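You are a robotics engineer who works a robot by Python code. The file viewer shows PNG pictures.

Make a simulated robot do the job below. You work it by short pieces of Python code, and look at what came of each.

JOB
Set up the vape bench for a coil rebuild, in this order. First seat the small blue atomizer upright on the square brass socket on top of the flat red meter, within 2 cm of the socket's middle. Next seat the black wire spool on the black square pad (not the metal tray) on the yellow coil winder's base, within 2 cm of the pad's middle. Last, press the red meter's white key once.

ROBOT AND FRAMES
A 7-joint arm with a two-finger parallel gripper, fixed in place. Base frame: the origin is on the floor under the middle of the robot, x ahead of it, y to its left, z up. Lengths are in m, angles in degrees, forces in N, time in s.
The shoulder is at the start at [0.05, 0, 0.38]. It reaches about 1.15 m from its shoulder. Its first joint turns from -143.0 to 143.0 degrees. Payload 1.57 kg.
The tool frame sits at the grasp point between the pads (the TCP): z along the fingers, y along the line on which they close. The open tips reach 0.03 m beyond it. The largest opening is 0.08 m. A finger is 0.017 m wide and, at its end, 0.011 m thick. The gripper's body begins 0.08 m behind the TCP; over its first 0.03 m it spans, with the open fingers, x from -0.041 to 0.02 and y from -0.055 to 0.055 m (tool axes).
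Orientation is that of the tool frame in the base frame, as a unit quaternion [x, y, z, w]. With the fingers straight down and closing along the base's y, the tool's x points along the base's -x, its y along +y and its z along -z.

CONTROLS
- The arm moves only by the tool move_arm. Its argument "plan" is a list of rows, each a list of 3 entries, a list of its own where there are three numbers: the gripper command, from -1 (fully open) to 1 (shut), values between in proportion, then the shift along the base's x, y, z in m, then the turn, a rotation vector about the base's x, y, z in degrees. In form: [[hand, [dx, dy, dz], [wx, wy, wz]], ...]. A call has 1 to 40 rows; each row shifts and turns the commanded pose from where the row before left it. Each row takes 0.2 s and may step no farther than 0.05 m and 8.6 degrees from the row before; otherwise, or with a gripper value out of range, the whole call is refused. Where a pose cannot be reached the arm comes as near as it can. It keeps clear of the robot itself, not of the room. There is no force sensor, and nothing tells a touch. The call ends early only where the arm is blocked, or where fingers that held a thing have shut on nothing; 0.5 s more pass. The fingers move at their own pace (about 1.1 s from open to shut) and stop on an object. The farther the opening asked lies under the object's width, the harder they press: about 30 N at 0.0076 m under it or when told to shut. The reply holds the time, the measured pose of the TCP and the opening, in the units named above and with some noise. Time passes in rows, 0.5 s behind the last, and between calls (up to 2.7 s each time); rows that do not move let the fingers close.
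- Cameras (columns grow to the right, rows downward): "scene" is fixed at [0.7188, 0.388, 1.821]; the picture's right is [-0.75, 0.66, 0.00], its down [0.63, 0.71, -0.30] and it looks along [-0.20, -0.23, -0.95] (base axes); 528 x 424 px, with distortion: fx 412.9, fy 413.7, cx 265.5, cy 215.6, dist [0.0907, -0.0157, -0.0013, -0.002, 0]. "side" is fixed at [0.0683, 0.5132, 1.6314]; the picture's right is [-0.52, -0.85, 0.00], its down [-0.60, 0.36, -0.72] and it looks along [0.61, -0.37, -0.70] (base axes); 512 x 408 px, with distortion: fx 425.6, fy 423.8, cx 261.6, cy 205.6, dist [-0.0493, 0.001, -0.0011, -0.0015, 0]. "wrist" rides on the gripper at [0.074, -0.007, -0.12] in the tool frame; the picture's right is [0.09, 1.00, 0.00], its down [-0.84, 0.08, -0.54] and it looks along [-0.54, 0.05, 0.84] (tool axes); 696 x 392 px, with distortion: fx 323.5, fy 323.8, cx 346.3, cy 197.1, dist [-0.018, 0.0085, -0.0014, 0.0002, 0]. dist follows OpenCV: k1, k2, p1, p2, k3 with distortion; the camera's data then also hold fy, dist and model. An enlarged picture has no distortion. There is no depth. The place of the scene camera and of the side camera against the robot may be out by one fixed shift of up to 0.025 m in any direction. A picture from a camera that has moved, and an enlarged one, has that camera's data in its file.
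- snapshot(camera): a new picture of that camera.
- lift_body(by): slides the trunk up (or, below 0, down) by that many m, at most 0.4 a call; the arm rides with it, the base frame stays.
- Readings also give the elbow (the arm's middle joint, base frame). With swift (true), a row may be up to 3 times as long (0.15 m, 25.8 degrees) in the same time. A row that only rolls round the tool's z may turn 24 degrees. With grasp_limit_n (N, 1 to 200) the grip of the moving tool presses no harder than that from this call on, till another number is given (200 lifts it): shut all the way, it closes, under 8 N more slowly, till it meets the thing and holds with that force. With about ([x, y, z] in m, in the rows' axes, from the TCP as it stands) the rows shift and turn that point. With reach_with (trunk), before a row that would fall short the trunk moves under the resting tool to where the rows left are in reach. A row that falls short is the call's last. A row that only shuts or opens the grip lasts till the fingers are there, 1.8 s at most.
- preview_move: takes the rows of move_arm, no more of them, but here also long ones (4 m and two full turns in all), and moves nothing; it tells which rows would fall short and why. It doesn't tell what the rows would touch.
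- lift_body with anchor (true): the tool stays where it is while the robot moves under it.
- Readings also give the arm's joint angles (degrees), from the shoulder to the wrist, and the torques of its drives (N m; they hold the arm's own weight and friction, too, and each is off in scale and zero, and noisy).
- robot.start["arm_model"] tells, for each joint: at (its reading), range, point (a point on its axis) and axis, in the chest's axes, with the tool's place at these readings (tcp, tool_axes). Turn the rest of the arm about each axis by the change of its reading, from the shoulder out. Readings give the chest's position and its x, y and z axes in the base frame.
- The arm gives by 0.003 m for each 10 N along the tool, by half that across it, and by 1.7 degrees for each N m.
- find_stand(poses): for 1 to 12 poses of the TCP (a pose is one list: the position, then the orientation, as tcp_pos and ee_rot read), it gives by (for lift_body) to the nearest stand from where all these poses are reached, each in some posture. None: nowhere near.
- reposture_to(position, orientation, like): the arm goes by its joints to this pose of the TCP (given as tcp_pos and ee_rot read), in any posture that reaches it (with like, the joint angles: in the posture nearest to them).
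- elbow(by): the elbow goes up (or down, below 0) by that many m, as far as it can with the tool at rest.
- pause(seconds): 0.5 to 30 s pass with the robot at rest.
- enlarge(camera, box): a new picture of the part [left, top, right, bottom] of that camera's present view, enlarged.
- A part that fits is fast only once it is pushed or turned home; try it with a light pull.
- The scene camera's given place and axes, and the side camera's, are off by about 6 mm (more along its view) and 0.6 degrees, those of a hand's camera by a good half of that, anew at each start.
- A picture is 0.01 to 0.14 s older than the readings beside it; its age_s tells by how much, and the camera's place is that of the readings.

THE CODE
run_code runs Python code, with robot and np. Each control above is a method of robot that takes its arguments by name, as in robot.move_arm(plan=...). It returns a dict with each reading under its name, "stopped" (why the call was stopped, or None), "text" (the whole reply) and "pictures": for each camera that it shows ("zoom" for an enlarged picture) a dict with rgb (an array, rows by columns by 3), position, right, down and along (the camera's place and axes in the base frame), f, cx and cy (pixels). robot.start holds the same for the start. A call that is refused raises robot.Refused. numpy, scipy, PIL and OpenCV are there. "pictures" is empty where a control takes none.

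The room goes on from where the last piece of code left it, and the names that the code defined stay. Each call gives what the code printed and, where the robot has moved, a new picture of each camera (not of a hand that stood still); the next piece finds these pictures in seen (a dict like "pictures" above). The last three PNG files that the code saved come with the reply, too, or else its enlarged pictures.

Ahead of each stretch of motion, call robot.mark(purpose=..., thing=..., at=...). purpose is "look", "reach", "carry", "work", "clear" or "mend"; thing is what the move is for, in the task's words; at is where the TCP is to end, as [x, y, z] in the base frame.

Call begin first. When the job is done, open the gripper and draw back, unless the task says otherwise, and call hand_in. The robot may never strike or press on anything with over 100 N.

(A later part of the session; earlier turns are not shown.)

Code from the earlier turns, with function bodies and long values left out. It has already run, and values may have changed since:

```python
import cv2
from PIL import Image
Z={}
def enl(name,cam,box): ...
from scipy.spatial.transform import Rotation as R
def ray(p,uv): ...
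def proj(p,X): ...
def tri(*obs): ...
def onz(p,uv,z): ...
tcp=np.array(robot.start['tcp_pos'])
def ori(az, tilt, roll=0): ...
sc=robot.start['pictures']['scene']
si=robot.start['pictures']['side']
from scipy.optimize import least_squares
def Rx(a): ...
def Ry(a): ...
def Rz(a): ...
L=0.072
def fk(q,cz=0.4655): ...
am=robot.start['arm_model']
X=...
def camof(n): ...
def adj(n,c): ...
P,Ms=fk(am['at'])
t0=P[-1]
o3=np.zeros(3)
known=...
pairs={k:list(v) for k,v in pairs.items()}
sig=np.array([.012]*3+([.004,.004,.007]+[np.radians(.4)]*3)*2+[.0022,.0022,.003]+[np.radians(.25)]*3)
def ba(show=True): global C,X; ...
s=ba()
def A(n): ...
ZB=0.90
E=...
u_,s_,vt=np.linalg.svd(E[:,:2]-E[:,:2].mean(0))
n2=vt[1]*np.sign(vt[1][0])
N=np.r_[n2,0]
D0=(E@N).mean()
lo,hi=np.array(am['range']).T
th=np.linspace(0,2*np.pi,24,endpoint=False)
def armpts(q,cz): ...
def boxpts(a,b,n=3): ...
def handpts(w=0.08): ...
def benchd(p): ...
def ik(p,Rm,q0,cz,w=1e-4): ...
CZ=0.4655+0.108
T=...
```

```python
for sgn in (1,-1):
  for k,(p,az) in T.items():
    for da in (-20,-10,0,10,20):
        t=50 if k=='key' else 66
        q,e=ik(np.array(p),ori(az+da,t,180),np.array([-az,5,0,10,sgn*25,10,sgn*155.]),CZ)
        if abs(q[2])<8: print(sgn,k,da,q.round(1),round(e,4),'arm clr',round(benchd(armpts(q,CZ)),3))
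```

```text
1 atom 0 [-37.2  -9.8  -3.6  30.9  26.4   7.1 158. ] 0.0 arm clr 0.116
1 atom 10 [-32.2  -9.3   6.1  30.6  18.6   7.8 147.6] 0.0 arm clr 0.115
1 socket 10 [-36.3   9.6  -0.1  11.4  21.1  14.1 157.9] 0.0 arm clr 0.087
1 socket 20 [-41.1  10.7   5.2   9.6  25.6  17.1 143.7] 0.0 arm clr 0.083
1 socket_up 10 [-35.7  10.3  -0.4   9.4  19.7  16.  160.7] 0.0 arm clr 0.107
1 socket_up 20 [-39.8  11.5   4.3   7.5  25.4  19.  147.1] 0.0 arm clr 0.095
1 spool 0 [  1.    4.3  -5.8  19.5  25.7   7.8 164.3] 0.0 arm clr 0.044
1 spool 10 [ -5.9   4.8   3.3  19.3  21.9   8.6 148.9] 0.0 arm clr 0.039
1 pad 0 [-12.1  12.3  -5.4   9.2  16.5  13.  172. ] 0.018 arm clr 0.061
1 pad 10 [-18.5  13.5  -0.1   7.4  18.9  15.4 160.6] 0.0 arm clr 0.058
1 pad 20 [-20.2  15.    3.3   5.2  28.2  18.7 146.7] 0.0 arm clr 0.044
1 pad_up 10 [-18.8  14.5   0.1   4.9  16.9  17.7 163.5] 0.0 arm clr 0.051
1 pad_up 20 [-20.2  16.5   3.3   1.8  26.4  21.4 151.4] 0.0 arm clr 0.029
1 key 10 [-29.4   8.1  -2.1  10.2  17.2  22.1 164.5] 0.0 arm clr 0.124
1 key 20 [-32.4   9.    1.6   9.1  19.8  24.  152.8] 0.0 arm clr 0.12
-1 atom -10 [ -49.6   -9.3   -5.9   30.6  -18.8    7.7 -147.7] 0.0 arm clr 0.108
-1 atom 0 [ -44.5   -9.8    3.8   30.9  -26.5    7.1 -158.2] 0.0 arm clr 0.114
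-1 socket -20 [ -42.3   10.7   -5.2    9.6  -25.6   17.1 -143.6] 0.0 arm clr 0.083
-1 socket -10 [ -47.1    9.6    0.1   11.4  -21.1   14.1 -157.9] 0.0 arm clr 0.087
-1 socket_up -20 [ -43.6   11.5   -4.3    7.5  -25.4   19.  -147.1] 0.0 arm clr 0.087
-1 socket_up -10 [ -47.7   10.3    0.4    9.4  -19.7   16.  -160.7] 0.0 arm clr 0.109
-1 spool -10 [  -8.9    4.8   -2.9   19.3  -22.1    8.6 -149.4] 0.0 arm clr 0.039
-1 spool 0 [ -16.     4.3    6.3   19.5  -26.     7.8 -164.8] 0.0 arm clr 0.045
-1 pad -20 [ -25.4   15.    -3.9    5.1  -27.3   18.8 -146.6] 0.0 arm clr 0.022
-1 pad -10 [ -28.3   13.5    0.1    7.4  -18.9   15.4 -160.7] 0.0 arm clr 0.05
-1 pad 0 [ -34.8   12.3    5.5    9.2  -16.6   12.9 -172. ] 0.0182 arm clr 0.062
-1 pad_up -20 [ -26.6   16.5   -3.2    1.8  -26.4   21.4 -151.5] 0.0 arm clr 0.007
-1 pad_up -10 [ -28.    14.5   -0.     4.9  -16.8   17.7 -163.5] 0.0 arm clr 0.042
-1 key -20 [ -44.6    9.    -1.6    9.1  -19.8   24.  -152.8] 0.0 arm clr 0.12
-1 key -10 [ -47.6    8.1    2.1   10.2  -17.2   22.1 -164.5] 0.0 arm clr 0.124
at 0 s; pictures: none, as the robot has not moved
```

```python
from scipy.spatial.transform import Slerp
from scipy.special import comb
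S={}
def upd(r):
    S.update(p=np.array(r['tcp_pos']),R=R.from_quat(r['ee_rot']),q=np.array(r['joint angles']),cz=r['chest position'][2],w=r['grip_width'],tau=np.array(r['joint torques']))
    print('stopped',r['stopped']);print(r['text'])
def bez(pts,n,ease=True):
    pts=np.array(pts,float);k=len(pts)-1;t=np.linspace(0,1,400)
    B=sum(comb(k,i)*(t**i*(1-t)**(k-i))[:,None]*pts[i] for i in range(k+1))
    s=np.r_[0,np.cumsum(np.linalg.norm(np.diff(B,axis=0),axis=1))];s/=s[-1]
    f=prof(n) if ease else np.arange(1,n+1)/n
    return np.stack([np.interp(f,s,B[:,j]) for j in range(3)],1),f
def prof(n,a=2,b=3):
    v=np.minimum(1,np.minimum((np.arange(n)+1)/(a+1),(n-np.arange(n))/(b+1)));return np.cumsum(v)/v.sum()
def mkrows(ps,Rs,gs,p0=None,R0=None):
    p=CMD['p'] if p0 is None else p0;Rp=CMD['R'] if R0 is None else R0;rows=[]
    gs=np.broadcast_to(gs,len(ps))
    for i in range(len(ps)):
        rows.append([float(gs[i]),(ps[i]-p).tolist(),(Rs[i]*Rp.inv()).as_rotvec(degrees=True).tolist()]);p=ps[i];Rp=Rs[i]
    return rows
def sim(ps,Rs,q=None,w=.08,every=1):
    q=S['q'] if q is None else q
    for i in range(len(ps)):
        q,e=ik(ps[i],Rs[i],q,S['cz'])
        if i%every==0 or i==len(ps)-1:print(i,ps[i],q.round(1),round(e,4),'arm',round(benchd(armpts(q,S['cz'])),3),'hand',round(benchd(ps[i]+Rs[i].apply(handpts(w))),3))
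    return q
def go(ps,Rs,gs,**kw):
    r=robot.move_arm(plan=mkrows(ps,Rs,gs),**kw);upd(r)
    if r['stopped'] is None:CMD.update(p=np.array(ps[-1]),R=Rs[len(ps)-1])
    else:CMD.update(p=S['p'],R=S['R'])
    print('err',S['p']-ps[-1],(S['R']*Rs[len(ps)-1].inv()).as_rotvec(degrees=True));return r
Ra=ori(47,64,180);za=Ra.apply([0,0,1])
atom=np.array([0.3855,0.2915,ZB]);Ga=atom+[0,0,0.028]-0.010*za
robot.mark(purpose='reach',thing='small blue atomizer',at=Ga.tolist())
upd(robot.lift_body(by=0.11))
CMD={'p':S['p'].copy(),'R':S['R']}
pre=Ga-0.07*za
ps,f=bez([CMD['p'],CMD['p']+[-0.02,0.03,0.11],pre+[-0.01,-0.07,0.015],pre],20)
Rs=Slerp([0,1],R.concatenate([CMD['R'],Ra]))(f)
sim(ps,Rs)
rows=mkrows(ps,Rs,-1);print(max(np.linalg.norm(r[2]) for r in rows))
print(robot.preview_move(plan=rows)['text'])
more=[(Ga,Ra),(Ga+[0,0,.07],Ra),([0.626,0.514,0.995],ori(52,64,180)),([0.626,0.514,0.972],ori(52,64,180)),([0.59,0.46,1.01],ori(52,64,180)),([0.63,0.25,1.01],ori(32,65,180)),([0.68,0.07,0.96],ori(14,66,180)),([0.748,0.09,0.927],ori(14,66,180)),([0.74,0.25,0.97],ori(30,66,180)),([0.81,0.329,0.97],ori(33,66,180)),([0.81,0.329,0.947],ori(33,66,180)),([0.74,0.29,0.99],ori(33,66,180)),([0.592,0.432,0.98],ori(52,48,180))]
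print(robot.preview_move(plan=rows+mkrows(np.array([m[0] for m in more]),[m[1] for m in more],-1,pre,Ra))['text'])
```

```text
stopped None
clock: 1.9
tcp_pos: [0.3982, -0.0084, 0.8477]
ee_rot: [0.0, 1.0, -0.001, 0.0]
grip_width: 0.08
joint angles: [7.4, -0.9, -3.0, 18.8, 6.3, 35.8, -5.8]
joint torques: [0.68, -7.16, 0.82, -2.99, 0.13, -0.14, -0.05]
elbow: [0.1578, 0.016, 1.1007]
trunk travel left (down, up): [-0.21, 0.0]
chest position: [0.0007, 0.0013, 0.5739]
chest axes: [[1.0, 0.0, -0.0004], [0.0, 1.0, -0.001], [0.0004, 0.001, 1.0]]
0 [ 0.3972 -0.0068  0.8532] [ 7.7 -0.6 -2.7 18.2  6.9 36.5 -3.4] 0.0 arm 0.137 hand 0.095
1 [ 0.3949 -0.0029  0.8639] [ 8.9 -0.2 -2.1 17.3  8.8 37.8  1. ] 0.0 arm 0.148 hand 0.091
2 [0.391  0.0046 0.8792] [-1.7  0.   4.1 16.3  0.4 39.  15.3] 0.0019 arm 0.163 hand 0.084
3 [0.3867 0.0139 0.8934] [-4.4 -0.4  6.5 16.2  0.3 39.  25. ] 0.0108 arm 0.176 hand 0.078
4 [0.3821 0.0247 0.9062] [-7.9 -0.9  9.  16.1 -0.1 39.  35.5] 0.0149 arm 0.189 hand 0.071
5 [0.3772 0.037  0.9176] [-12.1  -1.4  11.5  15.8  -0.9  39.   46.5] 0.014 arm 0.202 hand 0.063
6 [0.3722 0.0503 0.9277] [-16.9  -2.   13.8  15.3  -2.1  39.   57.7] 0.0081 arm 0.209 hand 0.058
7 [0.3672 0.0646 0.9365] [-13.9  -2.   13.1  15.4   3.8  38.8  64.4] 0.0 arm 0.216 hand 0.056
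8 [0.3623 0.0796 0.944 ] [-10.6  -2.6  12.6  16.6   8.9  37.2  70.8] 0.0 arm 0.219 hand 0.055
9 [0.3576 0.0951 0.9504] [-7.3 -3.4 12.  18.  13.8 35.5 76.8] 0.0 arm 0.221 hand 0.055
10 [0.353  0.1111 0.9557] [-4.1 -4.3 11.2 19.6 18.6 33.5 82.2] 0.0 arm 0.222 hand 0.056
11 [0.3488 0.1275 0.96  ] [-1.2 -5.4 10.2 21.2 23.5 31.6 87.2] 0.0 arm 0.222 hand 0.057
12 [0.3449 0.1442 0.9633] [-0.2 -6.5  9.5 22.7 26.8 29.3 93.1] 0.0 arm 0.221 hand 0.056
13 [0.3414 0.1611 0.9656] [ 0.2 -7.7  8.6 24.3 30.5 27.  98.8] 0.0 arm 0.219 hand 0.055
14 [0.3386 0.1783 0.967 ] [ -0.1  -8.9   7.1  25.8  34.6  24.7 104.4] 0.0 arm 0.216 hand 0.053
15 [0.3364 0.1956 0.9674] [ -1.6 -10.1   4.9  27.2  39.5  22.4 110.1] 0.0 arm 0.211 hand 0.047
16 [0.3353 0.213  0.9667] [ -4.7 -11.2   1.7  28.4  45.2  20.1 116.2] 0.0 arm 0.205 hand 0.041
17 [0.3353 0.2261 0.9653] [ -8.4 -11.8  -1.5  29.2  50.2  18.5 121.1] 0.0 arm 0.199 hand 0.041
18 [0.3359 0.2347 0.9639] [-11.5 -12.2  -4.1  29.6  53.8  17.5 124.7] 0.0 arm 0.191 hand 0.042
19 [0.3365 0.2389 0.9631] [-13.2 -12.3  -5.5  29.8  55.7  17.1 126.5] 0.0 arm 0.187 hand 0.042
8.030272183587202
would fall short: row 4, 5, 6, 7, 8, 9 (row 4: joint 6 at its end (1 is at the shoulder); short by 0.014 m and 6.0 degrees; another posture of the arm reaches the last pose; with reach_with the robot looks for a place from which the rows are in reach)
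would fall short: row 4, 5, 6, 7, 8, 9, 10, 11, 12 (row 4: joint 6 at its end (1 is at the shoulder); short by 0.014 m and 6.0 degrees; another posture of the arm reaches the last pose; with reach_with the robot looks for a place from which the rows are in reach)
at 2 s; pictures: scene, wrist, side
```

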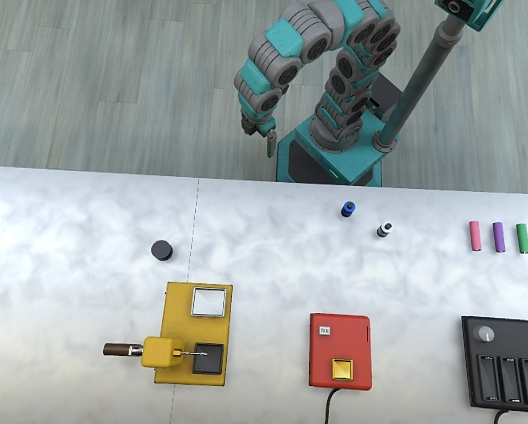

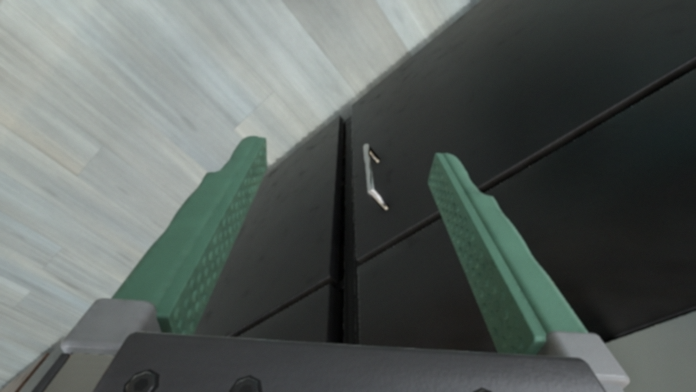

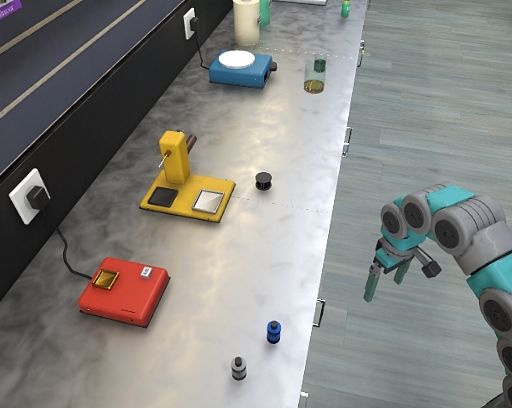

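```python
qpre,e=ik(pre,Ra,np.array([-30,-12,0,30,22,14,155.]),S['cz']);print(qpre,e)
def jpath(q0,q1,n,pA,RA,pB,RB):
    f=prof(n);ps=[];Rs=[]
    P0,M0=fk(q0,S['cz']);d0=pA-P0[-1]
    for t in f:
        P,Ms=fk(q0+(q1-q0)*t,S['cz']);ps.append(P[-1]+d0*(1-t));Rs.append(R.from_matrix(Ms[-1]))
    ps[-1]=pB;Rs[-1]=RB
    return np.array(ps),Rs,f
ps,Rs,f=jpath(S['q'],qpre,21,CMD['p'],CMD['R'],pre,Ra)
ps=ps+np.sin(np.pi*f)[:,None]*(np.array([0,0,0.035])-0.02*N)
sim(ps,Rs)
rows=mkrows(ps,Rs,-1);print(max(np.linalg.norm(r[2]) for r in rows))
print(robot.preview_move(plan=rows)['text'])
print(robot.preview_move(plan=rows+mkrows(np.array([m[0] for m in more]),[m[1] for m in more],-1,pre,Ra))['text'])
```

```text
[-28.4473 -11.9284   2.6878  29.7512  20.2123  12.1126 152.6217] 5.6517382763666145e-09
0 [ 0.3989 -0.0044  0.8503] [ 7.7 -1.  -3.3 18.8  7.4 35.6 -3.5] 0.0 arm 0.135 hand 0.092
1 [0.4    0.0038 0.8558] [ 8.2 -1.5 -3.8 19.   9.6 35.1  0.8] 0.0 arm 0.14 hand 0.082
2 [0.4012 0.0165 0.8644] [ 9.5 -2.2 -4.7 19.2 13.4 34.4  7.1] 0.0 arm 0.149 hand 0.068
3 [0.4017 0.0296 0.8732] [10.6 -2.9 -5.5 19.5 17.1 33.7 13.4] 0.0 arm 0.158 hand 0.055
4 [0.4016 0.0431 0.8822] [11.6 -3.6 -6.1 19.8 20.8 33.1 19.8] 0.0 arm 0.167 hand 0.043
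5 [0.4008 0.057  0.8911] [12.5 -4.3 -6.6 20.1 24.5 32.5 26.3] 0.0 arm 0.176 hand 0.032
6 [0.3994 0.0712 0.8997] [13.4 -5.1 -7.1 20.5 28.3 31.9 32.8] 0.0 arm 0.184 hand 0.022
7 [0.3974 0.0856 0.9081] [14.1 -5.8 -7.6 21.  32.2 31.3 39.2] 0.0 arm 0.192 hand 0.013
8 [0.3948 0.1002 0.9159] [14.8 -6.5 -8.  21.5 36.2 30.8 45.7] 0.0 arm 0.195 hand 0.014
9 [0.3917 0.1149 0.9233] [15.4 -7.3 -8.4 22.1 40.3 30.2 52.1] 0.0 arm 0.198 hand 0.02
10 [0.3879 0.1296 0.93  ] [15.8 -8.  -8.9 22.7 44.5 29.7 58.4] 0.0 arm 0.2 hand 0.027
11 [0.3837 0.1442 0.9361] [16.2 -8.8 -9.4 23.4 48.8 29.3 64.7] 0.0 arm 0.202 hand 0.034
12 [0.3789 0.1586 0.9415] [16.4 -9.5 -9.9 24.1 53.2 28.9 70.9] 0.0 arm 0.203 hand 0.031
13 [0.3737 0.1727 0.9462] [ 16.4 -10.3 -10.6  24.9  57.8  28.5  77.1] 0.0 arm 0.204 hand 0.021
14 [0.3679 0.1863 0.9504] [ 15.8 -11.  -11.2  25.7  62.2  28.1  83.5] 0.0 arm 0.204 hand 0.016
15 [0.3617 0.1994 0.9539] [ 14.8 -11.7 -11.9  26.6  66.5  27.8  89.9] 0.0 arm 0.201 hand 0.014
16 [0.355  0.2118 0.957 ] [ 13.5 -12.4 -12.7  27.5  71.   27.4  96.5] 0.0 arm 0.197 hand 0.017
17 [0.3479 0.2233 0.9596] [ 11.8 -13.1 -13.7  28.4  75.6  27.1 103. ] 0.0 arm 0.193 hand 0.026
18 [0.3423 0.2314 0.9614] [ 10.1 -13.5 -14.5  29.1  79.   26.9 108.1] 0.0 arm 0.19 hand 0.034
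19 [0.3384 0.2365 0.9625] [  8.6 -13.8 -15.1  29.6  81.2  26.7 111.5] 0.0 arm 0.188 hand 0.04
20 [0.3365 0.2389 0.9631] [  7.8 -14.  -15.4  29.8  82.3  26.5 113.3] 0.0 arm 0.188 hand 0.042
9.006210455167079
every row is in reach
every row is in reach
at 2 s; pictures: scene, wrist, side
```

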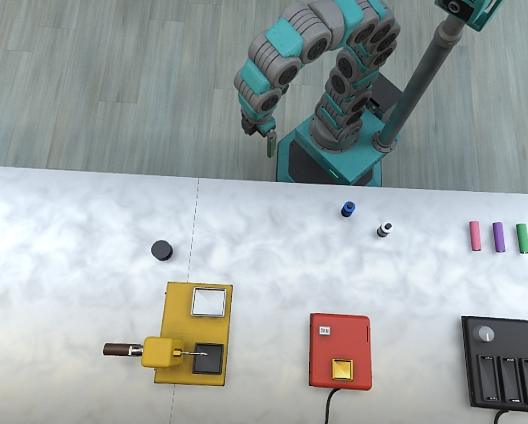

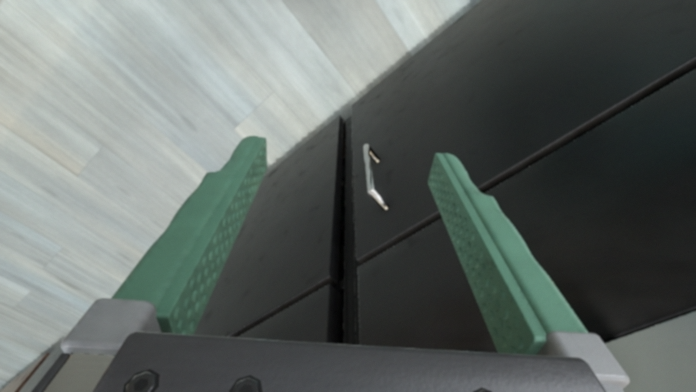

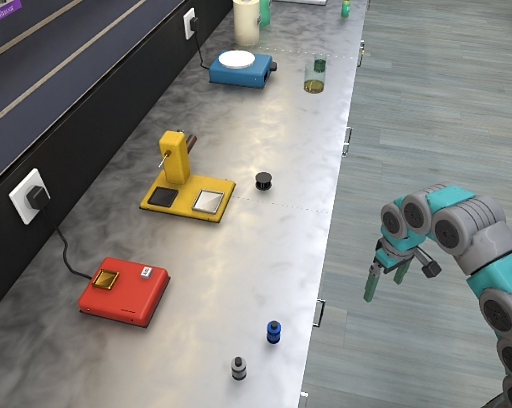

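```python
def dense(way,p0,R0,step=0.02):
    ps=[];Rs=[]
    for p,Rm in way:
        p=np.array(p,float);n=max(1,int(np.ceil(np.linalg.norm(p-p0)/step)));sl=Slerp([0,1],R.concatenate([R0,Rm]))
        for t in np.arange(1,n+1)/n:ps.append(p0+(p-p0)*t);Rs.append(sl(t))
        p0,R0=p,Rm
    return np.array(ps),Rs
a,b=dense(more,pre,Ra)
sim(a,b,np.array([7.8,-14,-15.4,29.8,82.3,26.5,113.3]),every=5)
print()
sim(a,b,qpre,every=5)
for back,up in [(0.07,0),(0.10,0.02),(0.11,0.03),(0.12,0.04),(0.14,0.03),(0.15,0.0)]:
    pp=Ga-back*za+[0,0,up]
    qq,e=ik(pp,Ra,np.array([-30,-12,0,30,22,14,155.]),S['cz'])
    d=[]
    for t in np.linspace(0,1,41):
        P,Ms=fk(S['q']+(qq-S['q'])*t,S['cz']);d.append(benchd(P[-1]+handpts()@Ms[-1].T))
    print(back,up,pp,qq.round(1),min(d))
```

```text
0 [0.3472 0.2504 0.9554] [  3.6 -13.5 -17.7  29.9  85.7  25.9 113.5] 0.0 arm 0.17 hand 0.035
5 [0.3794 0.2849 0.9674] [  1.9 -11.6 -20.2  28.   90.1  25.1 117.9] 0.0 arm 0.136 hand 0.047
10 [0.4229 0.3254 1.0011] [  6.9  -8.9 -19.9  23.9  91.   24.8 124.9] 0.0 arm 0.127 hand 0.08
15 [0.4954 0.3927 0.9989] [  7.4  -4.2 -21.5  19.2  92.   22.  132.1] 0.0 arm 0.115 hand 0.078
20 [0.568  0.4601 0.9967] [ 15.1   1.4 -23.3  11.3  86.3  19.9 147. ] 0.0 arm 0.114 hand 0.076
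25 [0.626  0.514  0.9835] [  6.3  10.9 -20.2   3.   50.8  19.4 169.4] 0.0 arm 0.056 hand 0.063
30 [0.59 0.46 1.01] [  5.    5.2 -18.    9.8  67.4  19.3 151.5] 0.0 arm 0.125 hand 0.089
35 [0.6082 0.3645 1.01  ] [  6.    2.2 -16.3  14.5  69.4  18.4 143.8] 0.0 arm 0.125 hand 0.089
40 [0.6264 0.2691 1.01  ] [  9.5   0.5 -14.6  17.   68.2  17.6 140.2] 0.0 arm 0.124 hand 0.09
45 [0.65  0.178 0.99 ] [ 12.6  -0.1 -13.3  19.4  67.7  15.8 135.6] 0.0 arm 0.102 hand 0.07
50 [0.675 0.088 0.965] [ 15.3   0.2 -11.7  21.   66.3  13.4 132.1] 0.0 arm 0.078 hand 0.045
55 [0.748 0.09  0.927] [ 14.6   3.9 -12.4  19.   64.1  11.2 135.5] 0.0 arm 0.037 hand 0.007
60 [0.7436 0.1789 0.9509] [ 11.9   4.7 -13.3  16.5  62.1  13.1 140.2] 0.0 arm 0.061 hand 0.031
65 [0.7517 0.2632 0.97  ] [ 12.    7.2 -14.9  11.9  57.7  15.1 149.4] 0.0 arm 0.082 hand 0.05
70 [0.81  0.329 0.97 ] [  5.   15.6 -12.4   1.4  28.8  19.2 172. ] 0.0 arm 0.028 hand 0.05
75 [0.768  0.3056 0.9728] [  5.2  10.  -12.4   9.   44.3  15.7 157.9] 0.0 arm 0.088 hand 0.053
80 [0.6996 0.3287 0.9873] [  3.    7.6 -12.   10.1  46.5  18.5 155.5] 0.0 arm 0.115 hand 0.065
85 [0.6324 0.3933 0.9827] [  1.8   8.3 -13.4   6.9  45.7  23.7 161. ] 0.0 arm 0.124 hand 0.057
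88 [0.592 0.432 0.98 ] [  0.3   9.9 -13.9   3.5  43.9  27.4 166.8] 0.0 arm 0.11 hand 0.054

0 [0.3472 0.2504 0.9554] [-30.  -11.3   2.3  29.9  20.7  11.2 152.6] 0.0 arm 0.17 hand 0.035
5 [0.3794 0.2849 0.9674] [-32.7  -8.8   0.7  28.1  22.   10.9 154.1] 0.0 arm 0.136 hand 0.047
10 [0.4229 0.3254 1.0011] [-33.   -5.4  -0.3  24.3  22.8  12.6 155.4] 0.0 arm 0.129 hand 0.08
15 [0.4954 0.3927 0.9989] [-33.2  -0.3  -1.1  20.4  25.5  12.8 154.3] 0.0 arm 0.118 hand 0.078
20 [0.568  0.4601 0.9967] [-32.1   5.3  -2.1  14.9  25.9  14.6 156.6] 0.0 arm 0.117 hand 0.076
25 [0.626  0.514  0.9835] [-30.7  10.5  -3.    9.2  24.4  16.7 160.5] 0.0 arm 0.1 hand 0.063
30 [0.59 0.46 1.01] [-29.4   6.8  -2.2  12.4  27.6  16.5 155.5] 0.0 arm 0.13 hand 0.089
35 [0.6082 0.3645 1.01  ] [-24.7   4.   -1.1  15.8  24.9  14.6 155.7] 0.0 arm 0.128 hand 0.089
40 [0.6264 0.2691 1.01  ] [-18.4   2.1  -0.2  17.8  22.1  13.5 156.6] 0.0 arm 0.127 hand 0.09
45 [0.65  0.178 0.99 ] [-12.1   1.1   0.9  19.9  19.5  11.4 156.5] 0.0 arm 0.106 hand 0.07
50 [0.675 0.088 0.965] [ -5.4   1.    2.   21.4  17.3   9.2 156.5] 0.0 arm 0.086 hand 0.045
55 [0.748 0.09  0.927] [ -5.4   4.6   1.4  19.5  18.5   7.9 156.6] 0.0 arm 0.041 hand 0.007
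60 [0.7436 0.1789 0.9509] [-11.4   5.6   1.2  17.2  20.2  10.2 155.2] 0.0 arm 0.065 hand 0.031
65 [0.7517 0.2632 0.97  ] [-15.9   8.    0.4  13.5  21.5  13.  156. ] 0.0 arm 0.084 hand 0.05
70 [0.81  0.329 0.97 ] [-16.3  14.4  -1.4   4.9  18.2  17.5 164.4] 0.0 arm 0.051 hand 0.05
75 [0.768  0.3056 0.9728] [-16.7  10.3  -0.7  10.5  21.6  14.5 158.6] 0.0 arm 0.088 hand 0.053
80 [0.6996 0.3287 0.9873] [-18.3   8.2  -1.3  11.3  22.1  17.3 158.3] 0.0 arm 0.116 hand 0.065
85 [0.6324 0.3933 0.9827] [-20.8   8.7  -3.3   8.9  23.5  22.5 160.7] 0.0 arm 0.135 hand 0.057
88 [0.592 0.432 0.98 ] [-22.4   9.7  -4.4   6.5  24.4  26.1 163.3] 0.0 arm 0.13 hand 0.054
0.07 0 [0.3365 0.2389 0.9631] [-28.4 -11.9   2.7  29.8  20.2  12.1 152.6] -0.016260229552946037
0.1 0.02 [0.3181 0.2192 0.9962] [-25.7 -12.5   3.   28.1  19.3  15.1 153.8] -0.0015471178520908846
0.11 0.03 [0.3119 0.2126 1.0106] [-24.8 -12.5   3.2  27.3  18.9  16.2 154.5] 0.002973226819072805
0.12 0.04 [0.3058 0.206  1.025 ] [-24.6 -12.5   3.4  26.4  17.6  17.3 155.8] 0.008852543367272498
0.14 0.03 [0.2936 0.1929 1.0238] [-22.6 -13.3   4.4  26.7  17.   17.9 155.1] 0.0178009103821861
0.15 0.0 [0.2874 0.1863 0.9981] [-24.  -14.4   6.6  28.4  10.8  16.3 158. ] 0.0239435362634445
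at 2 s; pictures: none, as the robot has not moved
```

```python
ps,Rs,f=jpath(S['q'],qpre,23,CMD['p'],CMD['R'],pre,Ra)
ps=ps+np.sin(np.pi*f)[:,None]*(np.array([0,0,0.055])-0.04*N)
cl=[round(benchd(ps[i]+Rs[i].apply(handpts())),3) for i in range(len(ps))];print(cl)
rows=mkrows(ps,Rs,-1);print(max(np.linalg.norm(r[2]) for r in rows))
t=robot.preview_move(plan=rows)['text'];print(t)
if t.startswith('every') and min(cl)>0.03:
    r=go(ps,Rs,-0.5)
```

```text
[np.float64(0.093), np.float64(0.086), np.float64(0.076), np.float64(0.067), np.float64(0.059), np.float64(0.051), np.float64(0.044), np.float64(0.038), np.float64(0.038), np.float64(0.042), np.float64(0.047), np.float64(0.052), np.float64(0.056), np.float64(0.055), np.float64(0.046), np.float64(0.039), np.float64(0.033), np.float64(0.028), np.float64(0.027), np.float64(0.032), np.float64(0.037), np.float64(0.041), np.float64(0.042)]
8.145350952407457
every row is in reach
at 2 s; pictures: scene, wrist, side
```

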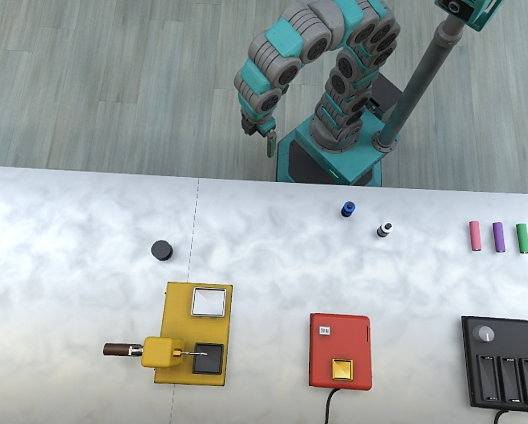

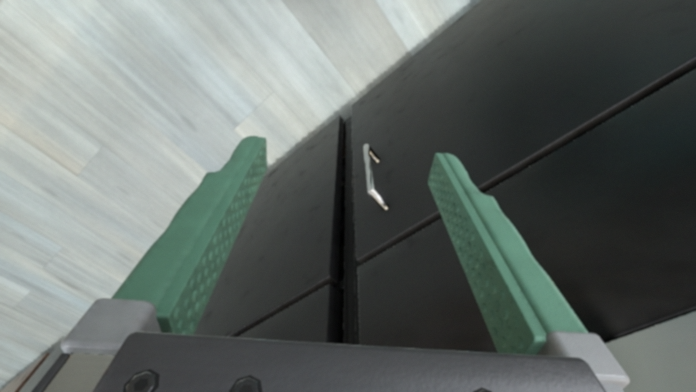

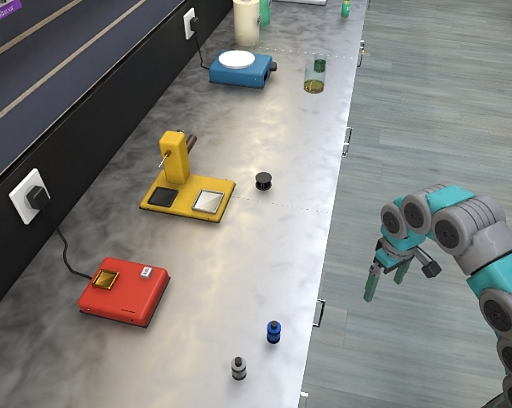

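```python
ps=ps+np.sin(np.pi*f**2.5)[:,None]*np.array([0,0,0.010])
cl=[round(float(benchd(ps[i]+Rs[i].apply(handpts(.06)))),3) for i in range(len(ps))];print(cl)
t=robot.preview_move(plan=mkrows(ps,Rs,-.5))['text'];print(t)
if t.startswith('every') and min(cl)>0.03:
    r=go(ps,Rs,-0.5)
    enl('wr1','wrist',[230,60,470,260])
    enl('sc_1','scene',[305,165,385,229])
    enl('si_1','side',[255,280,365,368])
```

```text
[0.099, 0.094, 0.085, 0.076, 0.068, 0.06, 0.053, 0.047, 0.044, 0.046, 0.052, 0.056, 0.06, 0.056, 0.051, 0.046, 0.041, 0.037, 0.037, 0.04, 0.041, 0.042, 0.042]
every row is in reach
stopped None
clock: 7.3
tcp_pos: [0.3344, 0.2387, 0.9627]
ee_rot: [0.779, 0.338, 0.485, -0.209]
grip_width: 0.0603
joint angles: [-10.8, -12.5, -6.7, 29.8, 59.2, 18.1, 124.6]
joint torques: [0.68, -1.77, 1.6, -4.89, 1.24, -0.53, -0.07]
elbow: [-0.0523, 0.0298, 1.0589]
joints allow a turn about the tool's z of: [0.0, -360.0]
trunk travel left (down, up): [-0.21, 0.0]
chest position: [-0.0009, 0.0009, 0.5751]
chest axes: [[1.0, 0.0, 0.001], [0.0, 1.0, -0.0013], [-0.001, 0.0013, 1.0]]
err [-0.0021 -0.0002 -0.0004] [-0.2653  0.0726 -0.169 ]
wr1 (390, 696, 3) {'position': array([0.2775, 0.1886, 1.0816]), 'right': array([ 0.755 , -0.6502,  0.085 ]), 'down': array([-0.5271, -0.6789, -0.5111]), 'along': array([ 0.39  ,  0.3411, -0.8553]), 'f': 628.6, 'cx': 340.8, 'cy': 266.7, 'age_s': 0.046}
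sc_1 (425, 528, 3) {'position': array([0.7188, 0.388 , 1.821 ]), 'right': array([-0.7504,  0.661 ,  0.    ]), 'down': array([ 0.6295,  0.7147, -0.3049]), 'along': array([-0.2015, -0.2288, -0.9524]), 'f': 2745.3, 'cx': -262.2, 'cy': 335.2, 'age_s': 0.112}
si_1 (410, 512, 3) {'position': array([0.0683, 0.5132, 1.6314]), 'right': array([-0.5207, -0.8538,  0.    ]), 'down': array([-0.5952,  0.363 , -0.717 ]), 'along': array([ 0.6121, -0.3733, -0.6971]), 'f': 1931.1, 'cx': 33.2, 'cy': -339.8, 'age_s': 0.118}
at 7 s; pictures: scene, wrist, side, wr1.png, sc_1.png, si_1.png
```

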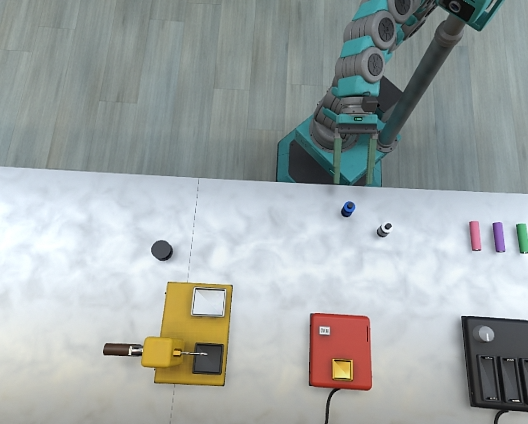

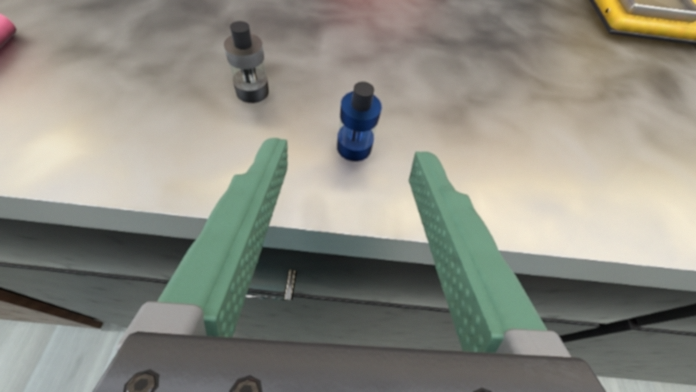

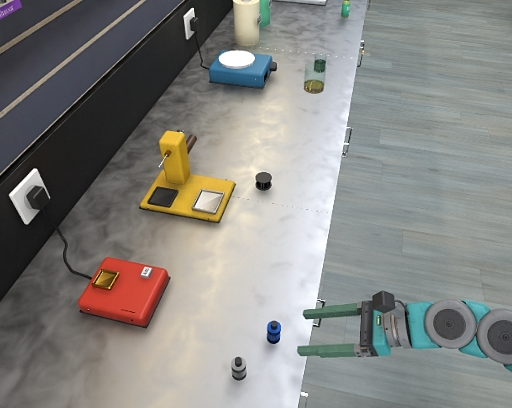

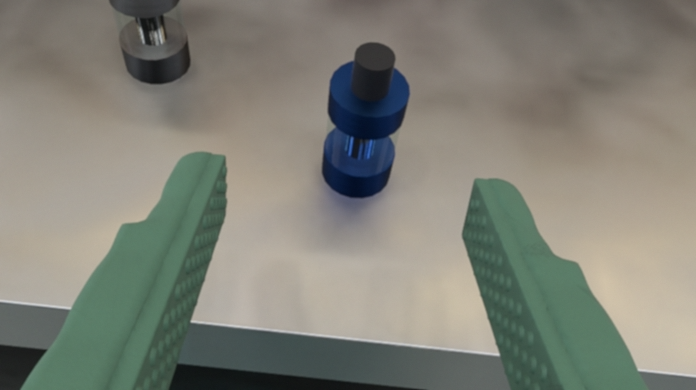

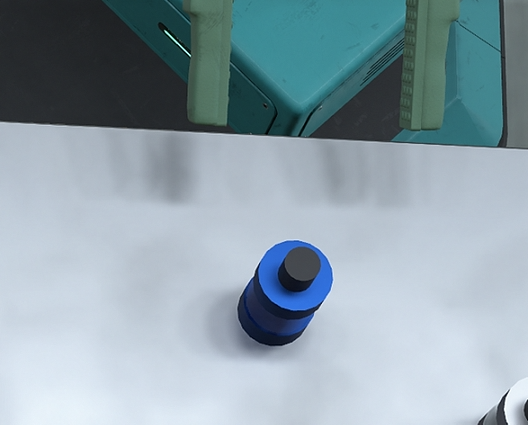

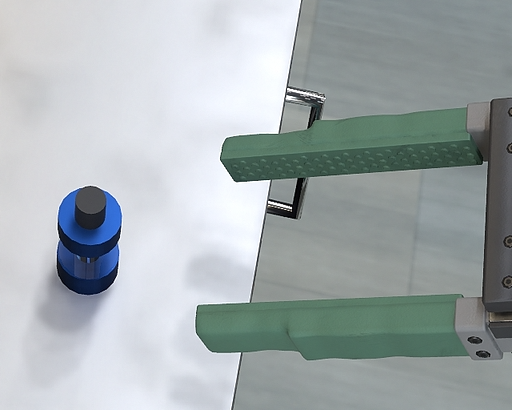

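```python
Z['wr1f']=seen['wrist']
def tp(v):return S['p']+S['R'].apply(v)
P,Ms=fk(S['q'],S['cz']);print(P[-1],S['p'])
h=S['w']/2+0.0005
for v,n,uv in [([.008,-h,.03],'wr1',(225,155)),([.008,h,.03],'wr1',(475,179)),([-.008,h,.03],'wr1',(463,235)),([.008,h,.03],'sc_1',(227,124)),([.008,-h,.03],'sc_1',(412,129)),([.008,h,.03],'si_1',(221,160)),([-.008,h,.03],'si_1',(234,181)),([.008,-h,.03],'si_1',(197,306))]:
    print(n,uv,proj(A(n),tp(v)));known.append((tp(v),o3,n,uv,2))
pairs['atomtop']+=[('wr1',(374.5,56.5)),('sc_1',(302,263)),('si_1',(90,200))]
pairs['greytop']+=[('wr1f',(239.5,26.5))]
s=ba();print(s.fun[22:22+2*len(known)].round(1))
for z in (0.897,0.9,0.903):
    print(' atom base',onz(A('sc_atom'),(142,179),z),onz(A('si_atom'),(323,141),z),onz(A('wr1'),(356.5,168),z))
def circ(c,r,z):
    t=np.linspace(0,2*np.pi,60);return np.stack([c[0]+r*np.cos(t),c[1]+r*np.sin(t),z+0*t],1)
def overlay(names,curves,fn):
    ims=[]
    for n in names:
        im=np.ascontiguousarray(Z[n]['rgb']).copy()
        for c in curves:cv2.polylines(im,[(proj(A(n),c)*16).astype(np.int32)],False,(255,0,255),1,cv2.LINE_AA,4)
        ims.append(np.pad(im,((0,425-im.shape[0]),(0,0),(0,0))))
    Image.fromarray(np.hstack(ims)).save(fn)
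c=X['atomtop']
overlay(['wr1','sc_1','si_1'],[circ(c,.0125,c[2]-.05),circ(c,.0125,c[2]-.01),circ(c,.006,c[2])],'o.png')
```

```text
[0.3351 0.2378 0.9635] [0.3344 0.2387 0.9627]
wr1 (225, 155) [[225.3609 154.6259]]
wr1 (475, 179) [[462.3043 175.2969]]
wr1 (463, 235) [[450.7754 228.8191]]
sc_1 (227, 124) [[213.7972 131.8524]]
sc_1 (412, 129) [[398.1581 138.6763]]
si_1 (221, 160) [[214.8731 148.114 ]]
si_1 (234, 181) [[229.602  171.1978]]
si_1 (197, 306) [[189.2866 290.6617]]
c/sig [ 0.8346  0.4826 -0.5544 -0.0107  1.3752  0.1662  0.8301 -0.3519  0.7483  0.5677 -0.1029 -0.2616 -0.9671  0.9775 -1.3503 -0.6188 -0.8398  2.8212
 -0.0629 -0.1246 -0.7762] w 0.04787054078627029 rms 0.7584152946578441 max 2.821168317237113
atomtop [0.3914 0.2911 0.9511] [0.0005 0.0005 0.0007] [[0.4, -0.2], [0.1, 0.2], [0.5, -0.0], [0.0, 0.6], [0.3, -0.1]]
greytop [0.3645 0.3789 0.9506] [0.0006 0.0007 0.001 ] [[0.3, -0.3], [-0.7, -0.9], [-0.4, 0.7]]
key [0.6193 0.4438 0.947 ] [0.0013 0.0014 0.0018] [[0.1, 0.2], [0.2, -0.0]]
socket [0.6435 0.5185 0.9443] [0.0014 0.0018 0.002 ] [[-0.2, -0.3], [-0.3, 0.1]]
spooltop [0.7646 0.0844 0.9253] [0.0023 0.0013 0.0024] [[-0.1, -0.1], [-0.2, 0.1]]
pad [0.8292 0.3276 0.9221] [0.0024 0.0016 0.0028] [[0.1, 0.2], [0.3, -0.1]]
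tray [0.7579 0.2425 0.9262] [0.0021 0.0013 0.0026] [[-0.2, -0.3], [-0.4, 0.1]]
mandtip [0.8142 0.3284 1.0256] [0.0023 0.0016 0.0024] [[-0.5, -0.9], [-1.3, 0.3]]
mandroot [0.8478 0.2956 1.0243] [0.0025 0.0016 0.0026] [[-0.3, -0.6], [-0.9, 0.2]]
slit1 [0.5469 0.4946 0.9378] [0.0011 0.0015 0.0017] [[0.0, 0.0], [0.0, -0.0]]
slit2 [0.568  0.516  0.9374] [0.0012 0.0016 0.0018] [[0.3, 0.4], [0.4, -0.1]]
screwW [0.8158 0.1637 0.9153] [0.0026 0.0015 0.003 ] [[0.2, 0.3], [0.4, -0.1]]
screwW2 [0.7153 0.2635 0.9134] [0.0019 0.0013 0.0024] [[0.1, 0.2], [0.2, -0.1]]
screwW3 [0.8206 0.3704 0.9131] [0.0023 0.0017 0.0028] [[0.2, 0.4], [0.5, -0.1]]
screwM1 [0.5437 0.5044 0.9242] [0.0011 0.0015 0.0018] [[-0.0, -0.1], [-0.1, 0.0]]
screwM2 [0.6072 0.5684 0.9241] [0.0013 0.0019 0.002 ] [[0.3, 0.4], [0.5, -0.1]]
[ 2.6  0.6 -2.1  2.8  1.6  0.4 -0.1  1.6  1.1  0.4 -0.2  1.8  0.3  0.1  1.5  0.8 -0.3 -0.4  2.5 -1.  -0.2 -1.1 -0.2 -1.3 -0.6 -1.9 -1.1 -1.8 -0.2
 -0.5 -0.2 -0.3  0.8  0.   0.1  0.2  0.1 -0.5 -0.4 -0.4 -0.7  0.5 -1.7  0.2 -0.6 -0.3  0.3  0.4 -0.1 -1.5]
 atom base [0.39   0.2903 0.897 ] [0.3919 0.2901 0.897 ] [0.3938 0.2932 0.897 ]
 atom base [0.3912 0.2906 0.9   ] [0.3906 0.291  0.9   ] [0.3919 0.2915 0.9   ]
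 atom base [0.3923 0.291  0.903 ] [0.3893 0.2919 0.903 ] [0.39   0.2898 0.903 ]
at 7 s; pictures: o.png
```

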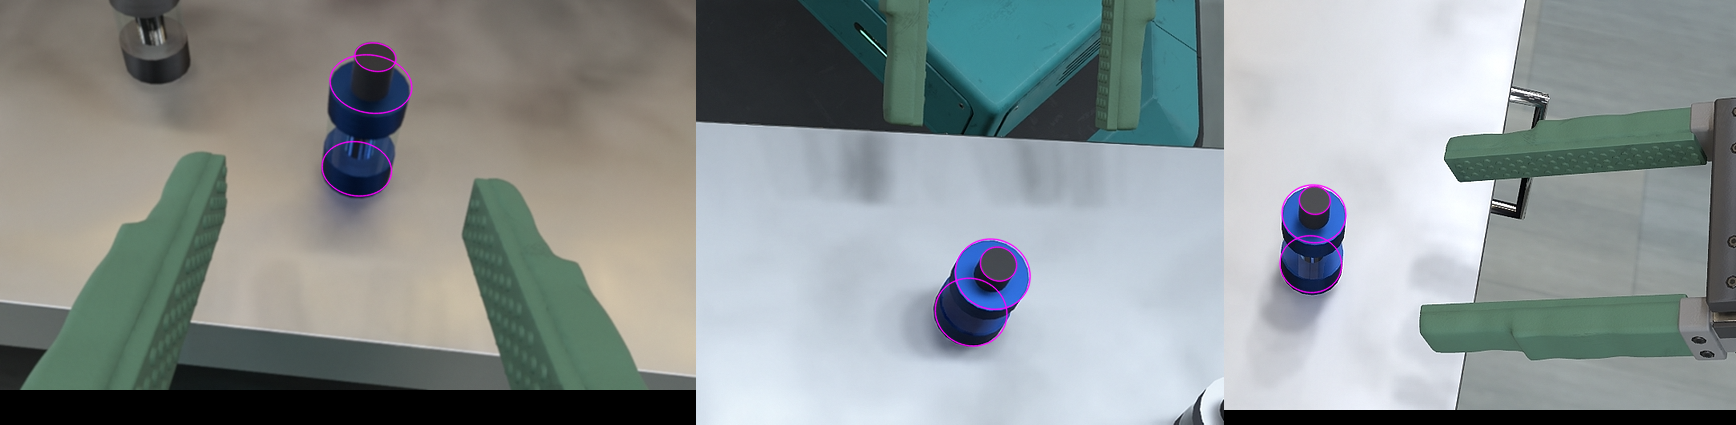

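```python
discs=known[:14]
tips=[]  # (tcp, R, w, sx, sy, image, uv, sigma, pose id)
def addtips(lst,pid,st=None):
    st=st or S
    for sx,sy,n,uv in lst:tips.append((st['p'].copy(),st['R'],st['w'],sx,sy,n,uv,2,pid))
addtips([(1,-1,'wr1',(225,155)),(1,1,'wr1',(475,179)),(-1,1,'wr1',(463,235)),(1,1,'sc_1',(227,124)),(1,-1,'sc_1',(412,129)),(1,1,'si_1',(221,160)),(-1,1,'si_1',(234,181)),(1,-1,'si_1',(197,306))],1)
st0=dict(p=np.array(robot.start['tcp_pos']),R=R.from_quat(robot.start['ee_rot']),w=0.08)
addtips([(1,-1,'wr0',(172,75)),(-1,-1,'wr0',(174,135)),(1,1,'wr0',(507,105)),(-1,1,'wr0',(491,161)),(1,-1,'si_grip',(244,279)),(-1,-1,'si_grip',(220,257)),(-1,1,'sc_grip',(276,374))],0,st0)
def ba(show=True):
    global C,X,TG
    names=list(pairs);X0=np.array([tri(*pairs[k])[0] for k in names]);npose=max(t[-1] for t in tips)+1;o=25+3*npose
    def res(x):
        c=x[:21];w=x[21];tg=x[22:25];dp=x[25:o].reshape(-1,3);Xs=x[o:].reshape(-1,3);cache={}
        def g(n):
            if n not in cache:cache[n]=adj(n,c)
            return cache[n]
        r=[c/sig,[(w-.047)/.003],(tg-[.008,0,.03])/[.001,.001,.005],dp.ravel()/.0006]
        for p,d,n,uv,s in discs:r.append((proj(g(n),p+w*d)[0]-uv)/s)
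        for p,Rm,ww,sx,sy,n,uv,s,pid in tips:r.append((proj(g(n),p+(dp[pid] if camof(n)<2 else 0)+Rm.apply([sx*tg[0],sy*(ww/2+tg[1]),tg[2]]))[0]-uv)/s)
        for k,Xk in zip(names,Xs):
            for n,uv in pairs[k]:r.append((proj(g(n),Xk)[0]-uv)/(1.5 if camof(n)<2 else max(1.0,Z[n]['f']/300)))
        return np.concatenate(r)
    s=least_squares(res,np.r_[np.zeros(21),.047,.008,0,.03,np.zeros(3*npose),X0.ravel()],x_scale=0.01,loss='soft_l1')
    C=s.x[:21];X=dict(zip(names,s.x[o:].reshape(-1,3)));TG=s.x[22:25]
    print('c/sig',(C/sig).round(1),'w',s.x[21],'tip',TG,'rms',np.sqrt(np.mean(s.fun**2)),'max',abs(s.fun).max())
    if show:
        for i,k in enumerate(names):print(k,X[k],[np.round(proj(adj(n,C),X[k])[0]-uv,1).tolist() for n,uv in pairs[k]])
    return s
s=ba()
for z in (0.897,0.9,0.903):
    print(' atom base',onz(A('sc_atom'),(142,179),z),onz(A('si_atom'),(323,141),z),onz(A('wr1'),(356.5,168),z))
```

```text
c/sig [ 0.3 -0.2 -0.8  0.2  1.1  0.3 -0.1  0.  -0.2  0.9 -0.2 -0.  -0.8 -0.4 -1.3 -0.7  0.4  1.2 -0.3 -0.3 -0.9] w 0.04537082010660886 tip [0.008  0.0006 0.0248] rms 0.6300460342789913 max 2.952083736951124
atomtop [0.388  0.2882 0.9533] [[0.2, -0.1], [0.3, 0.0], [-0.6, -0.3], [-0.3, 0.7], [0.5, -0.3]]
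greytop [0.3606 0.3753 0.9533] [[0.2, -0.3], [-0.7, -0.9], [-0.5, 0.8]]
key [0.6133 0.4412 0.9507] [[0.1, 0.2], [0.2, -0.1]]
socket [0.6369 0.5155 0.9485] [[-0.2, -0.3], [-0.3, 0.1]]
spooltop [0.7595 0.086  0.9284] [[-0.2, -0.4], [-0.5, 0.2]]
pad [0.8222 0.3274 0.9265] [[0.2, 0.3], [0.4, -0.1]]
tray [0.752  0.2425 0.9299] [[-0.2, -0.3], [-0.4, 0.1]]
mandtip [0.8073 0.3273 1.0287] [[-0.4, -0.6], [-0.9, 0.2]]
mandroot [0.8408 0.295  1.0276] [[-0.2, -0.4], [-0.5, 0.2]]
slit1 [0.5411 0.4913 0.9417] [[-0.0, -0.1], [-0.1, 0.0]]
slit2 [0.5619 0.5126 0.9415] [[0.2, 0.3], [0.4, -0.1]]
screwW [0.8098 0.165  0.9191] [[0.1, 0.3], [0.3, -0.1]]
screwW2 [0.7097 0.2631 0.917 ] [[0.1, 0.2], [0.2, -0.1]]
screwW3 [0.8135 0.3698 0.9177] [[0.3, 0.5], [0.6, -0.1]]
screwM1 [0.5379 0.5011 0.9282] [[-0.1, -0.2], [-0.2, 0.0]]
screwM2 [0.6006 0.565  0.9287] [[0.2, 0.3], [0.3, -0.1]]
 atom base [0.3856 0.2876 0.897 ] [0.3898 0.2867 0.897 ] [0.3919 0.2911 0.897 ]
 atom base [0.3868 0.2879 0.9   ] [0.3885 0.2877 0.9   ] [0.39   0.2895 0.9   ]
 atom base [0.3879 0.2882 0.903 ] [0.3872 0.2886 0.903 ] [0.3881 0.2878 0.903 ]
at 7 s; pictures: none, as the robot has not moved
```

```python
ZB=0.902
atom=np.array([0.3878,0.2883,ZB]);Ga=atom+[0,0,0.028]-0.007*za
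robot.mark(purpose='reach',thing='small blue atomizer',at=Ga.tolist())
ps,f=bez([CMD['p'],Ga+[0.001,0,0]],6)
r=go(ps,[Ra]*6,-0.5)
print(S['R'].inv().apply(atom+[0,0,.028]-S['p']))
if r['stopped'] is None and np.linalg.norm(S['p']-Ga)<0.003:
    r=go(np.array([CMD['p']]),[Ra],1,grasp_limit_n=15)
enl('wr2','wrist',[230,60,470,260])
enl('sc_2','scene',[305,165,385,229])
enl('si_2','side',[235,290,335,370])
```

```text
stopped None
clock: 9.0
tcp_pos: [0.3831, 0.2823, 0.9318]
ee_rot: [0.779, 0.339, 0.485, -0.209]
grip_width: 0.0603
joint angles: [-22.7, -9.4, -6.8, 30.0, 58.9, 13.0, 125.3]
joint torques: [0.27, -3.51, 1.29, -4.38, 1.03, -0.46, -0.01]
elbow: [0.0039, 0.0333, 1.0653]
joints allow a turn about the tool's z of: [10.0, -360.0]
trunk travel left (down, up): [-0.21, 0.0]
chest position: [-0.0007, 0.001, 0.5746]
chest axes: [[1.0, 0.0, 0.0006], [0.0, 1.0, -0.0013], [-0.0006, 0.0013, 1.0]]
err [-0.0014 -0.0014 -0.0013] [-0.3209  0.0483 -0.0798]
[ 0.0017 -0.0007  0.0076]
stopped None
clock: 11.1
tcp_pos: [0.3833, 0.2825, 0.932]
ee_rot: [0.778, 0.338, 0.487, -0.21]
grip_width: 0.0241
joint angles: [-23.1, -9.4, -6.6, 30.1, 59.0, 12.7, 125.0]
joint torques: [0.05, -1.36, 1.12, -2.81, 0.78, -0.07, 0.01]
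elbow: [0.0033, 0.0304, 1.0672]
joints allow a turn about the tool's z of: [10.0, -360.0]
trunk travel left (down, up): [-0.21, 0.0]
chest position: [-0.0007, 0.0009, 0.5747]
chest axes: [[1.0, 0.0, 0.0007], [0.0, 1.0, -0.0012], [-0.0007, 0.0012, 1.0]]
err [-0.0012 -0.0012 -0.0011] [-0.0744 -0.1226 -0.1229]
wr2 (390, 696, 3) {'position': array([0.326 , 0.2315, 1.0509]), 'right': array([ 0.7537, -0.6516,  0.086 ]), 'down': array([-0.5257, -0.6762, -0.5161]), 'along': array([ 0.3945,  0.3438, -0.8522]), 'f': 628.6, 'cx': 340.8, 'cy': 266.7, 'age_s': 0.048}
sc_2 (425, 528, 3) {'position': array([0.7188, 0.388 , 1.821 ]), 'right': array([-0.7504,  0.661 ,  0.    ]), 'down': array([ 0.6295,  0.7147, -0.3049]), 'along': array([-0.2015, -0.2288, -0.9524]), 'f': 2745.3, 'cx': -262.2, 'cy': 335.2, 'age_s': 0.114}
si_2 (410, 512, 3) {'position': array([0.0683, 0.5132, 1.6314]), 'right': array([-0.5207, -0.8538,  0.    ]), 'down': array([-0.5952,  0.363 , -0.717 ]), 'along': array([ 0.6121, -0.3733, -0.6971]), 'f': 2127.6, 'cx': 136.9, 'cy': -424.8, 'age_s': 0.053}
at 11 s; pictures: scene, wrist, side, wr2.png, sc_2.png, si_2.png
```

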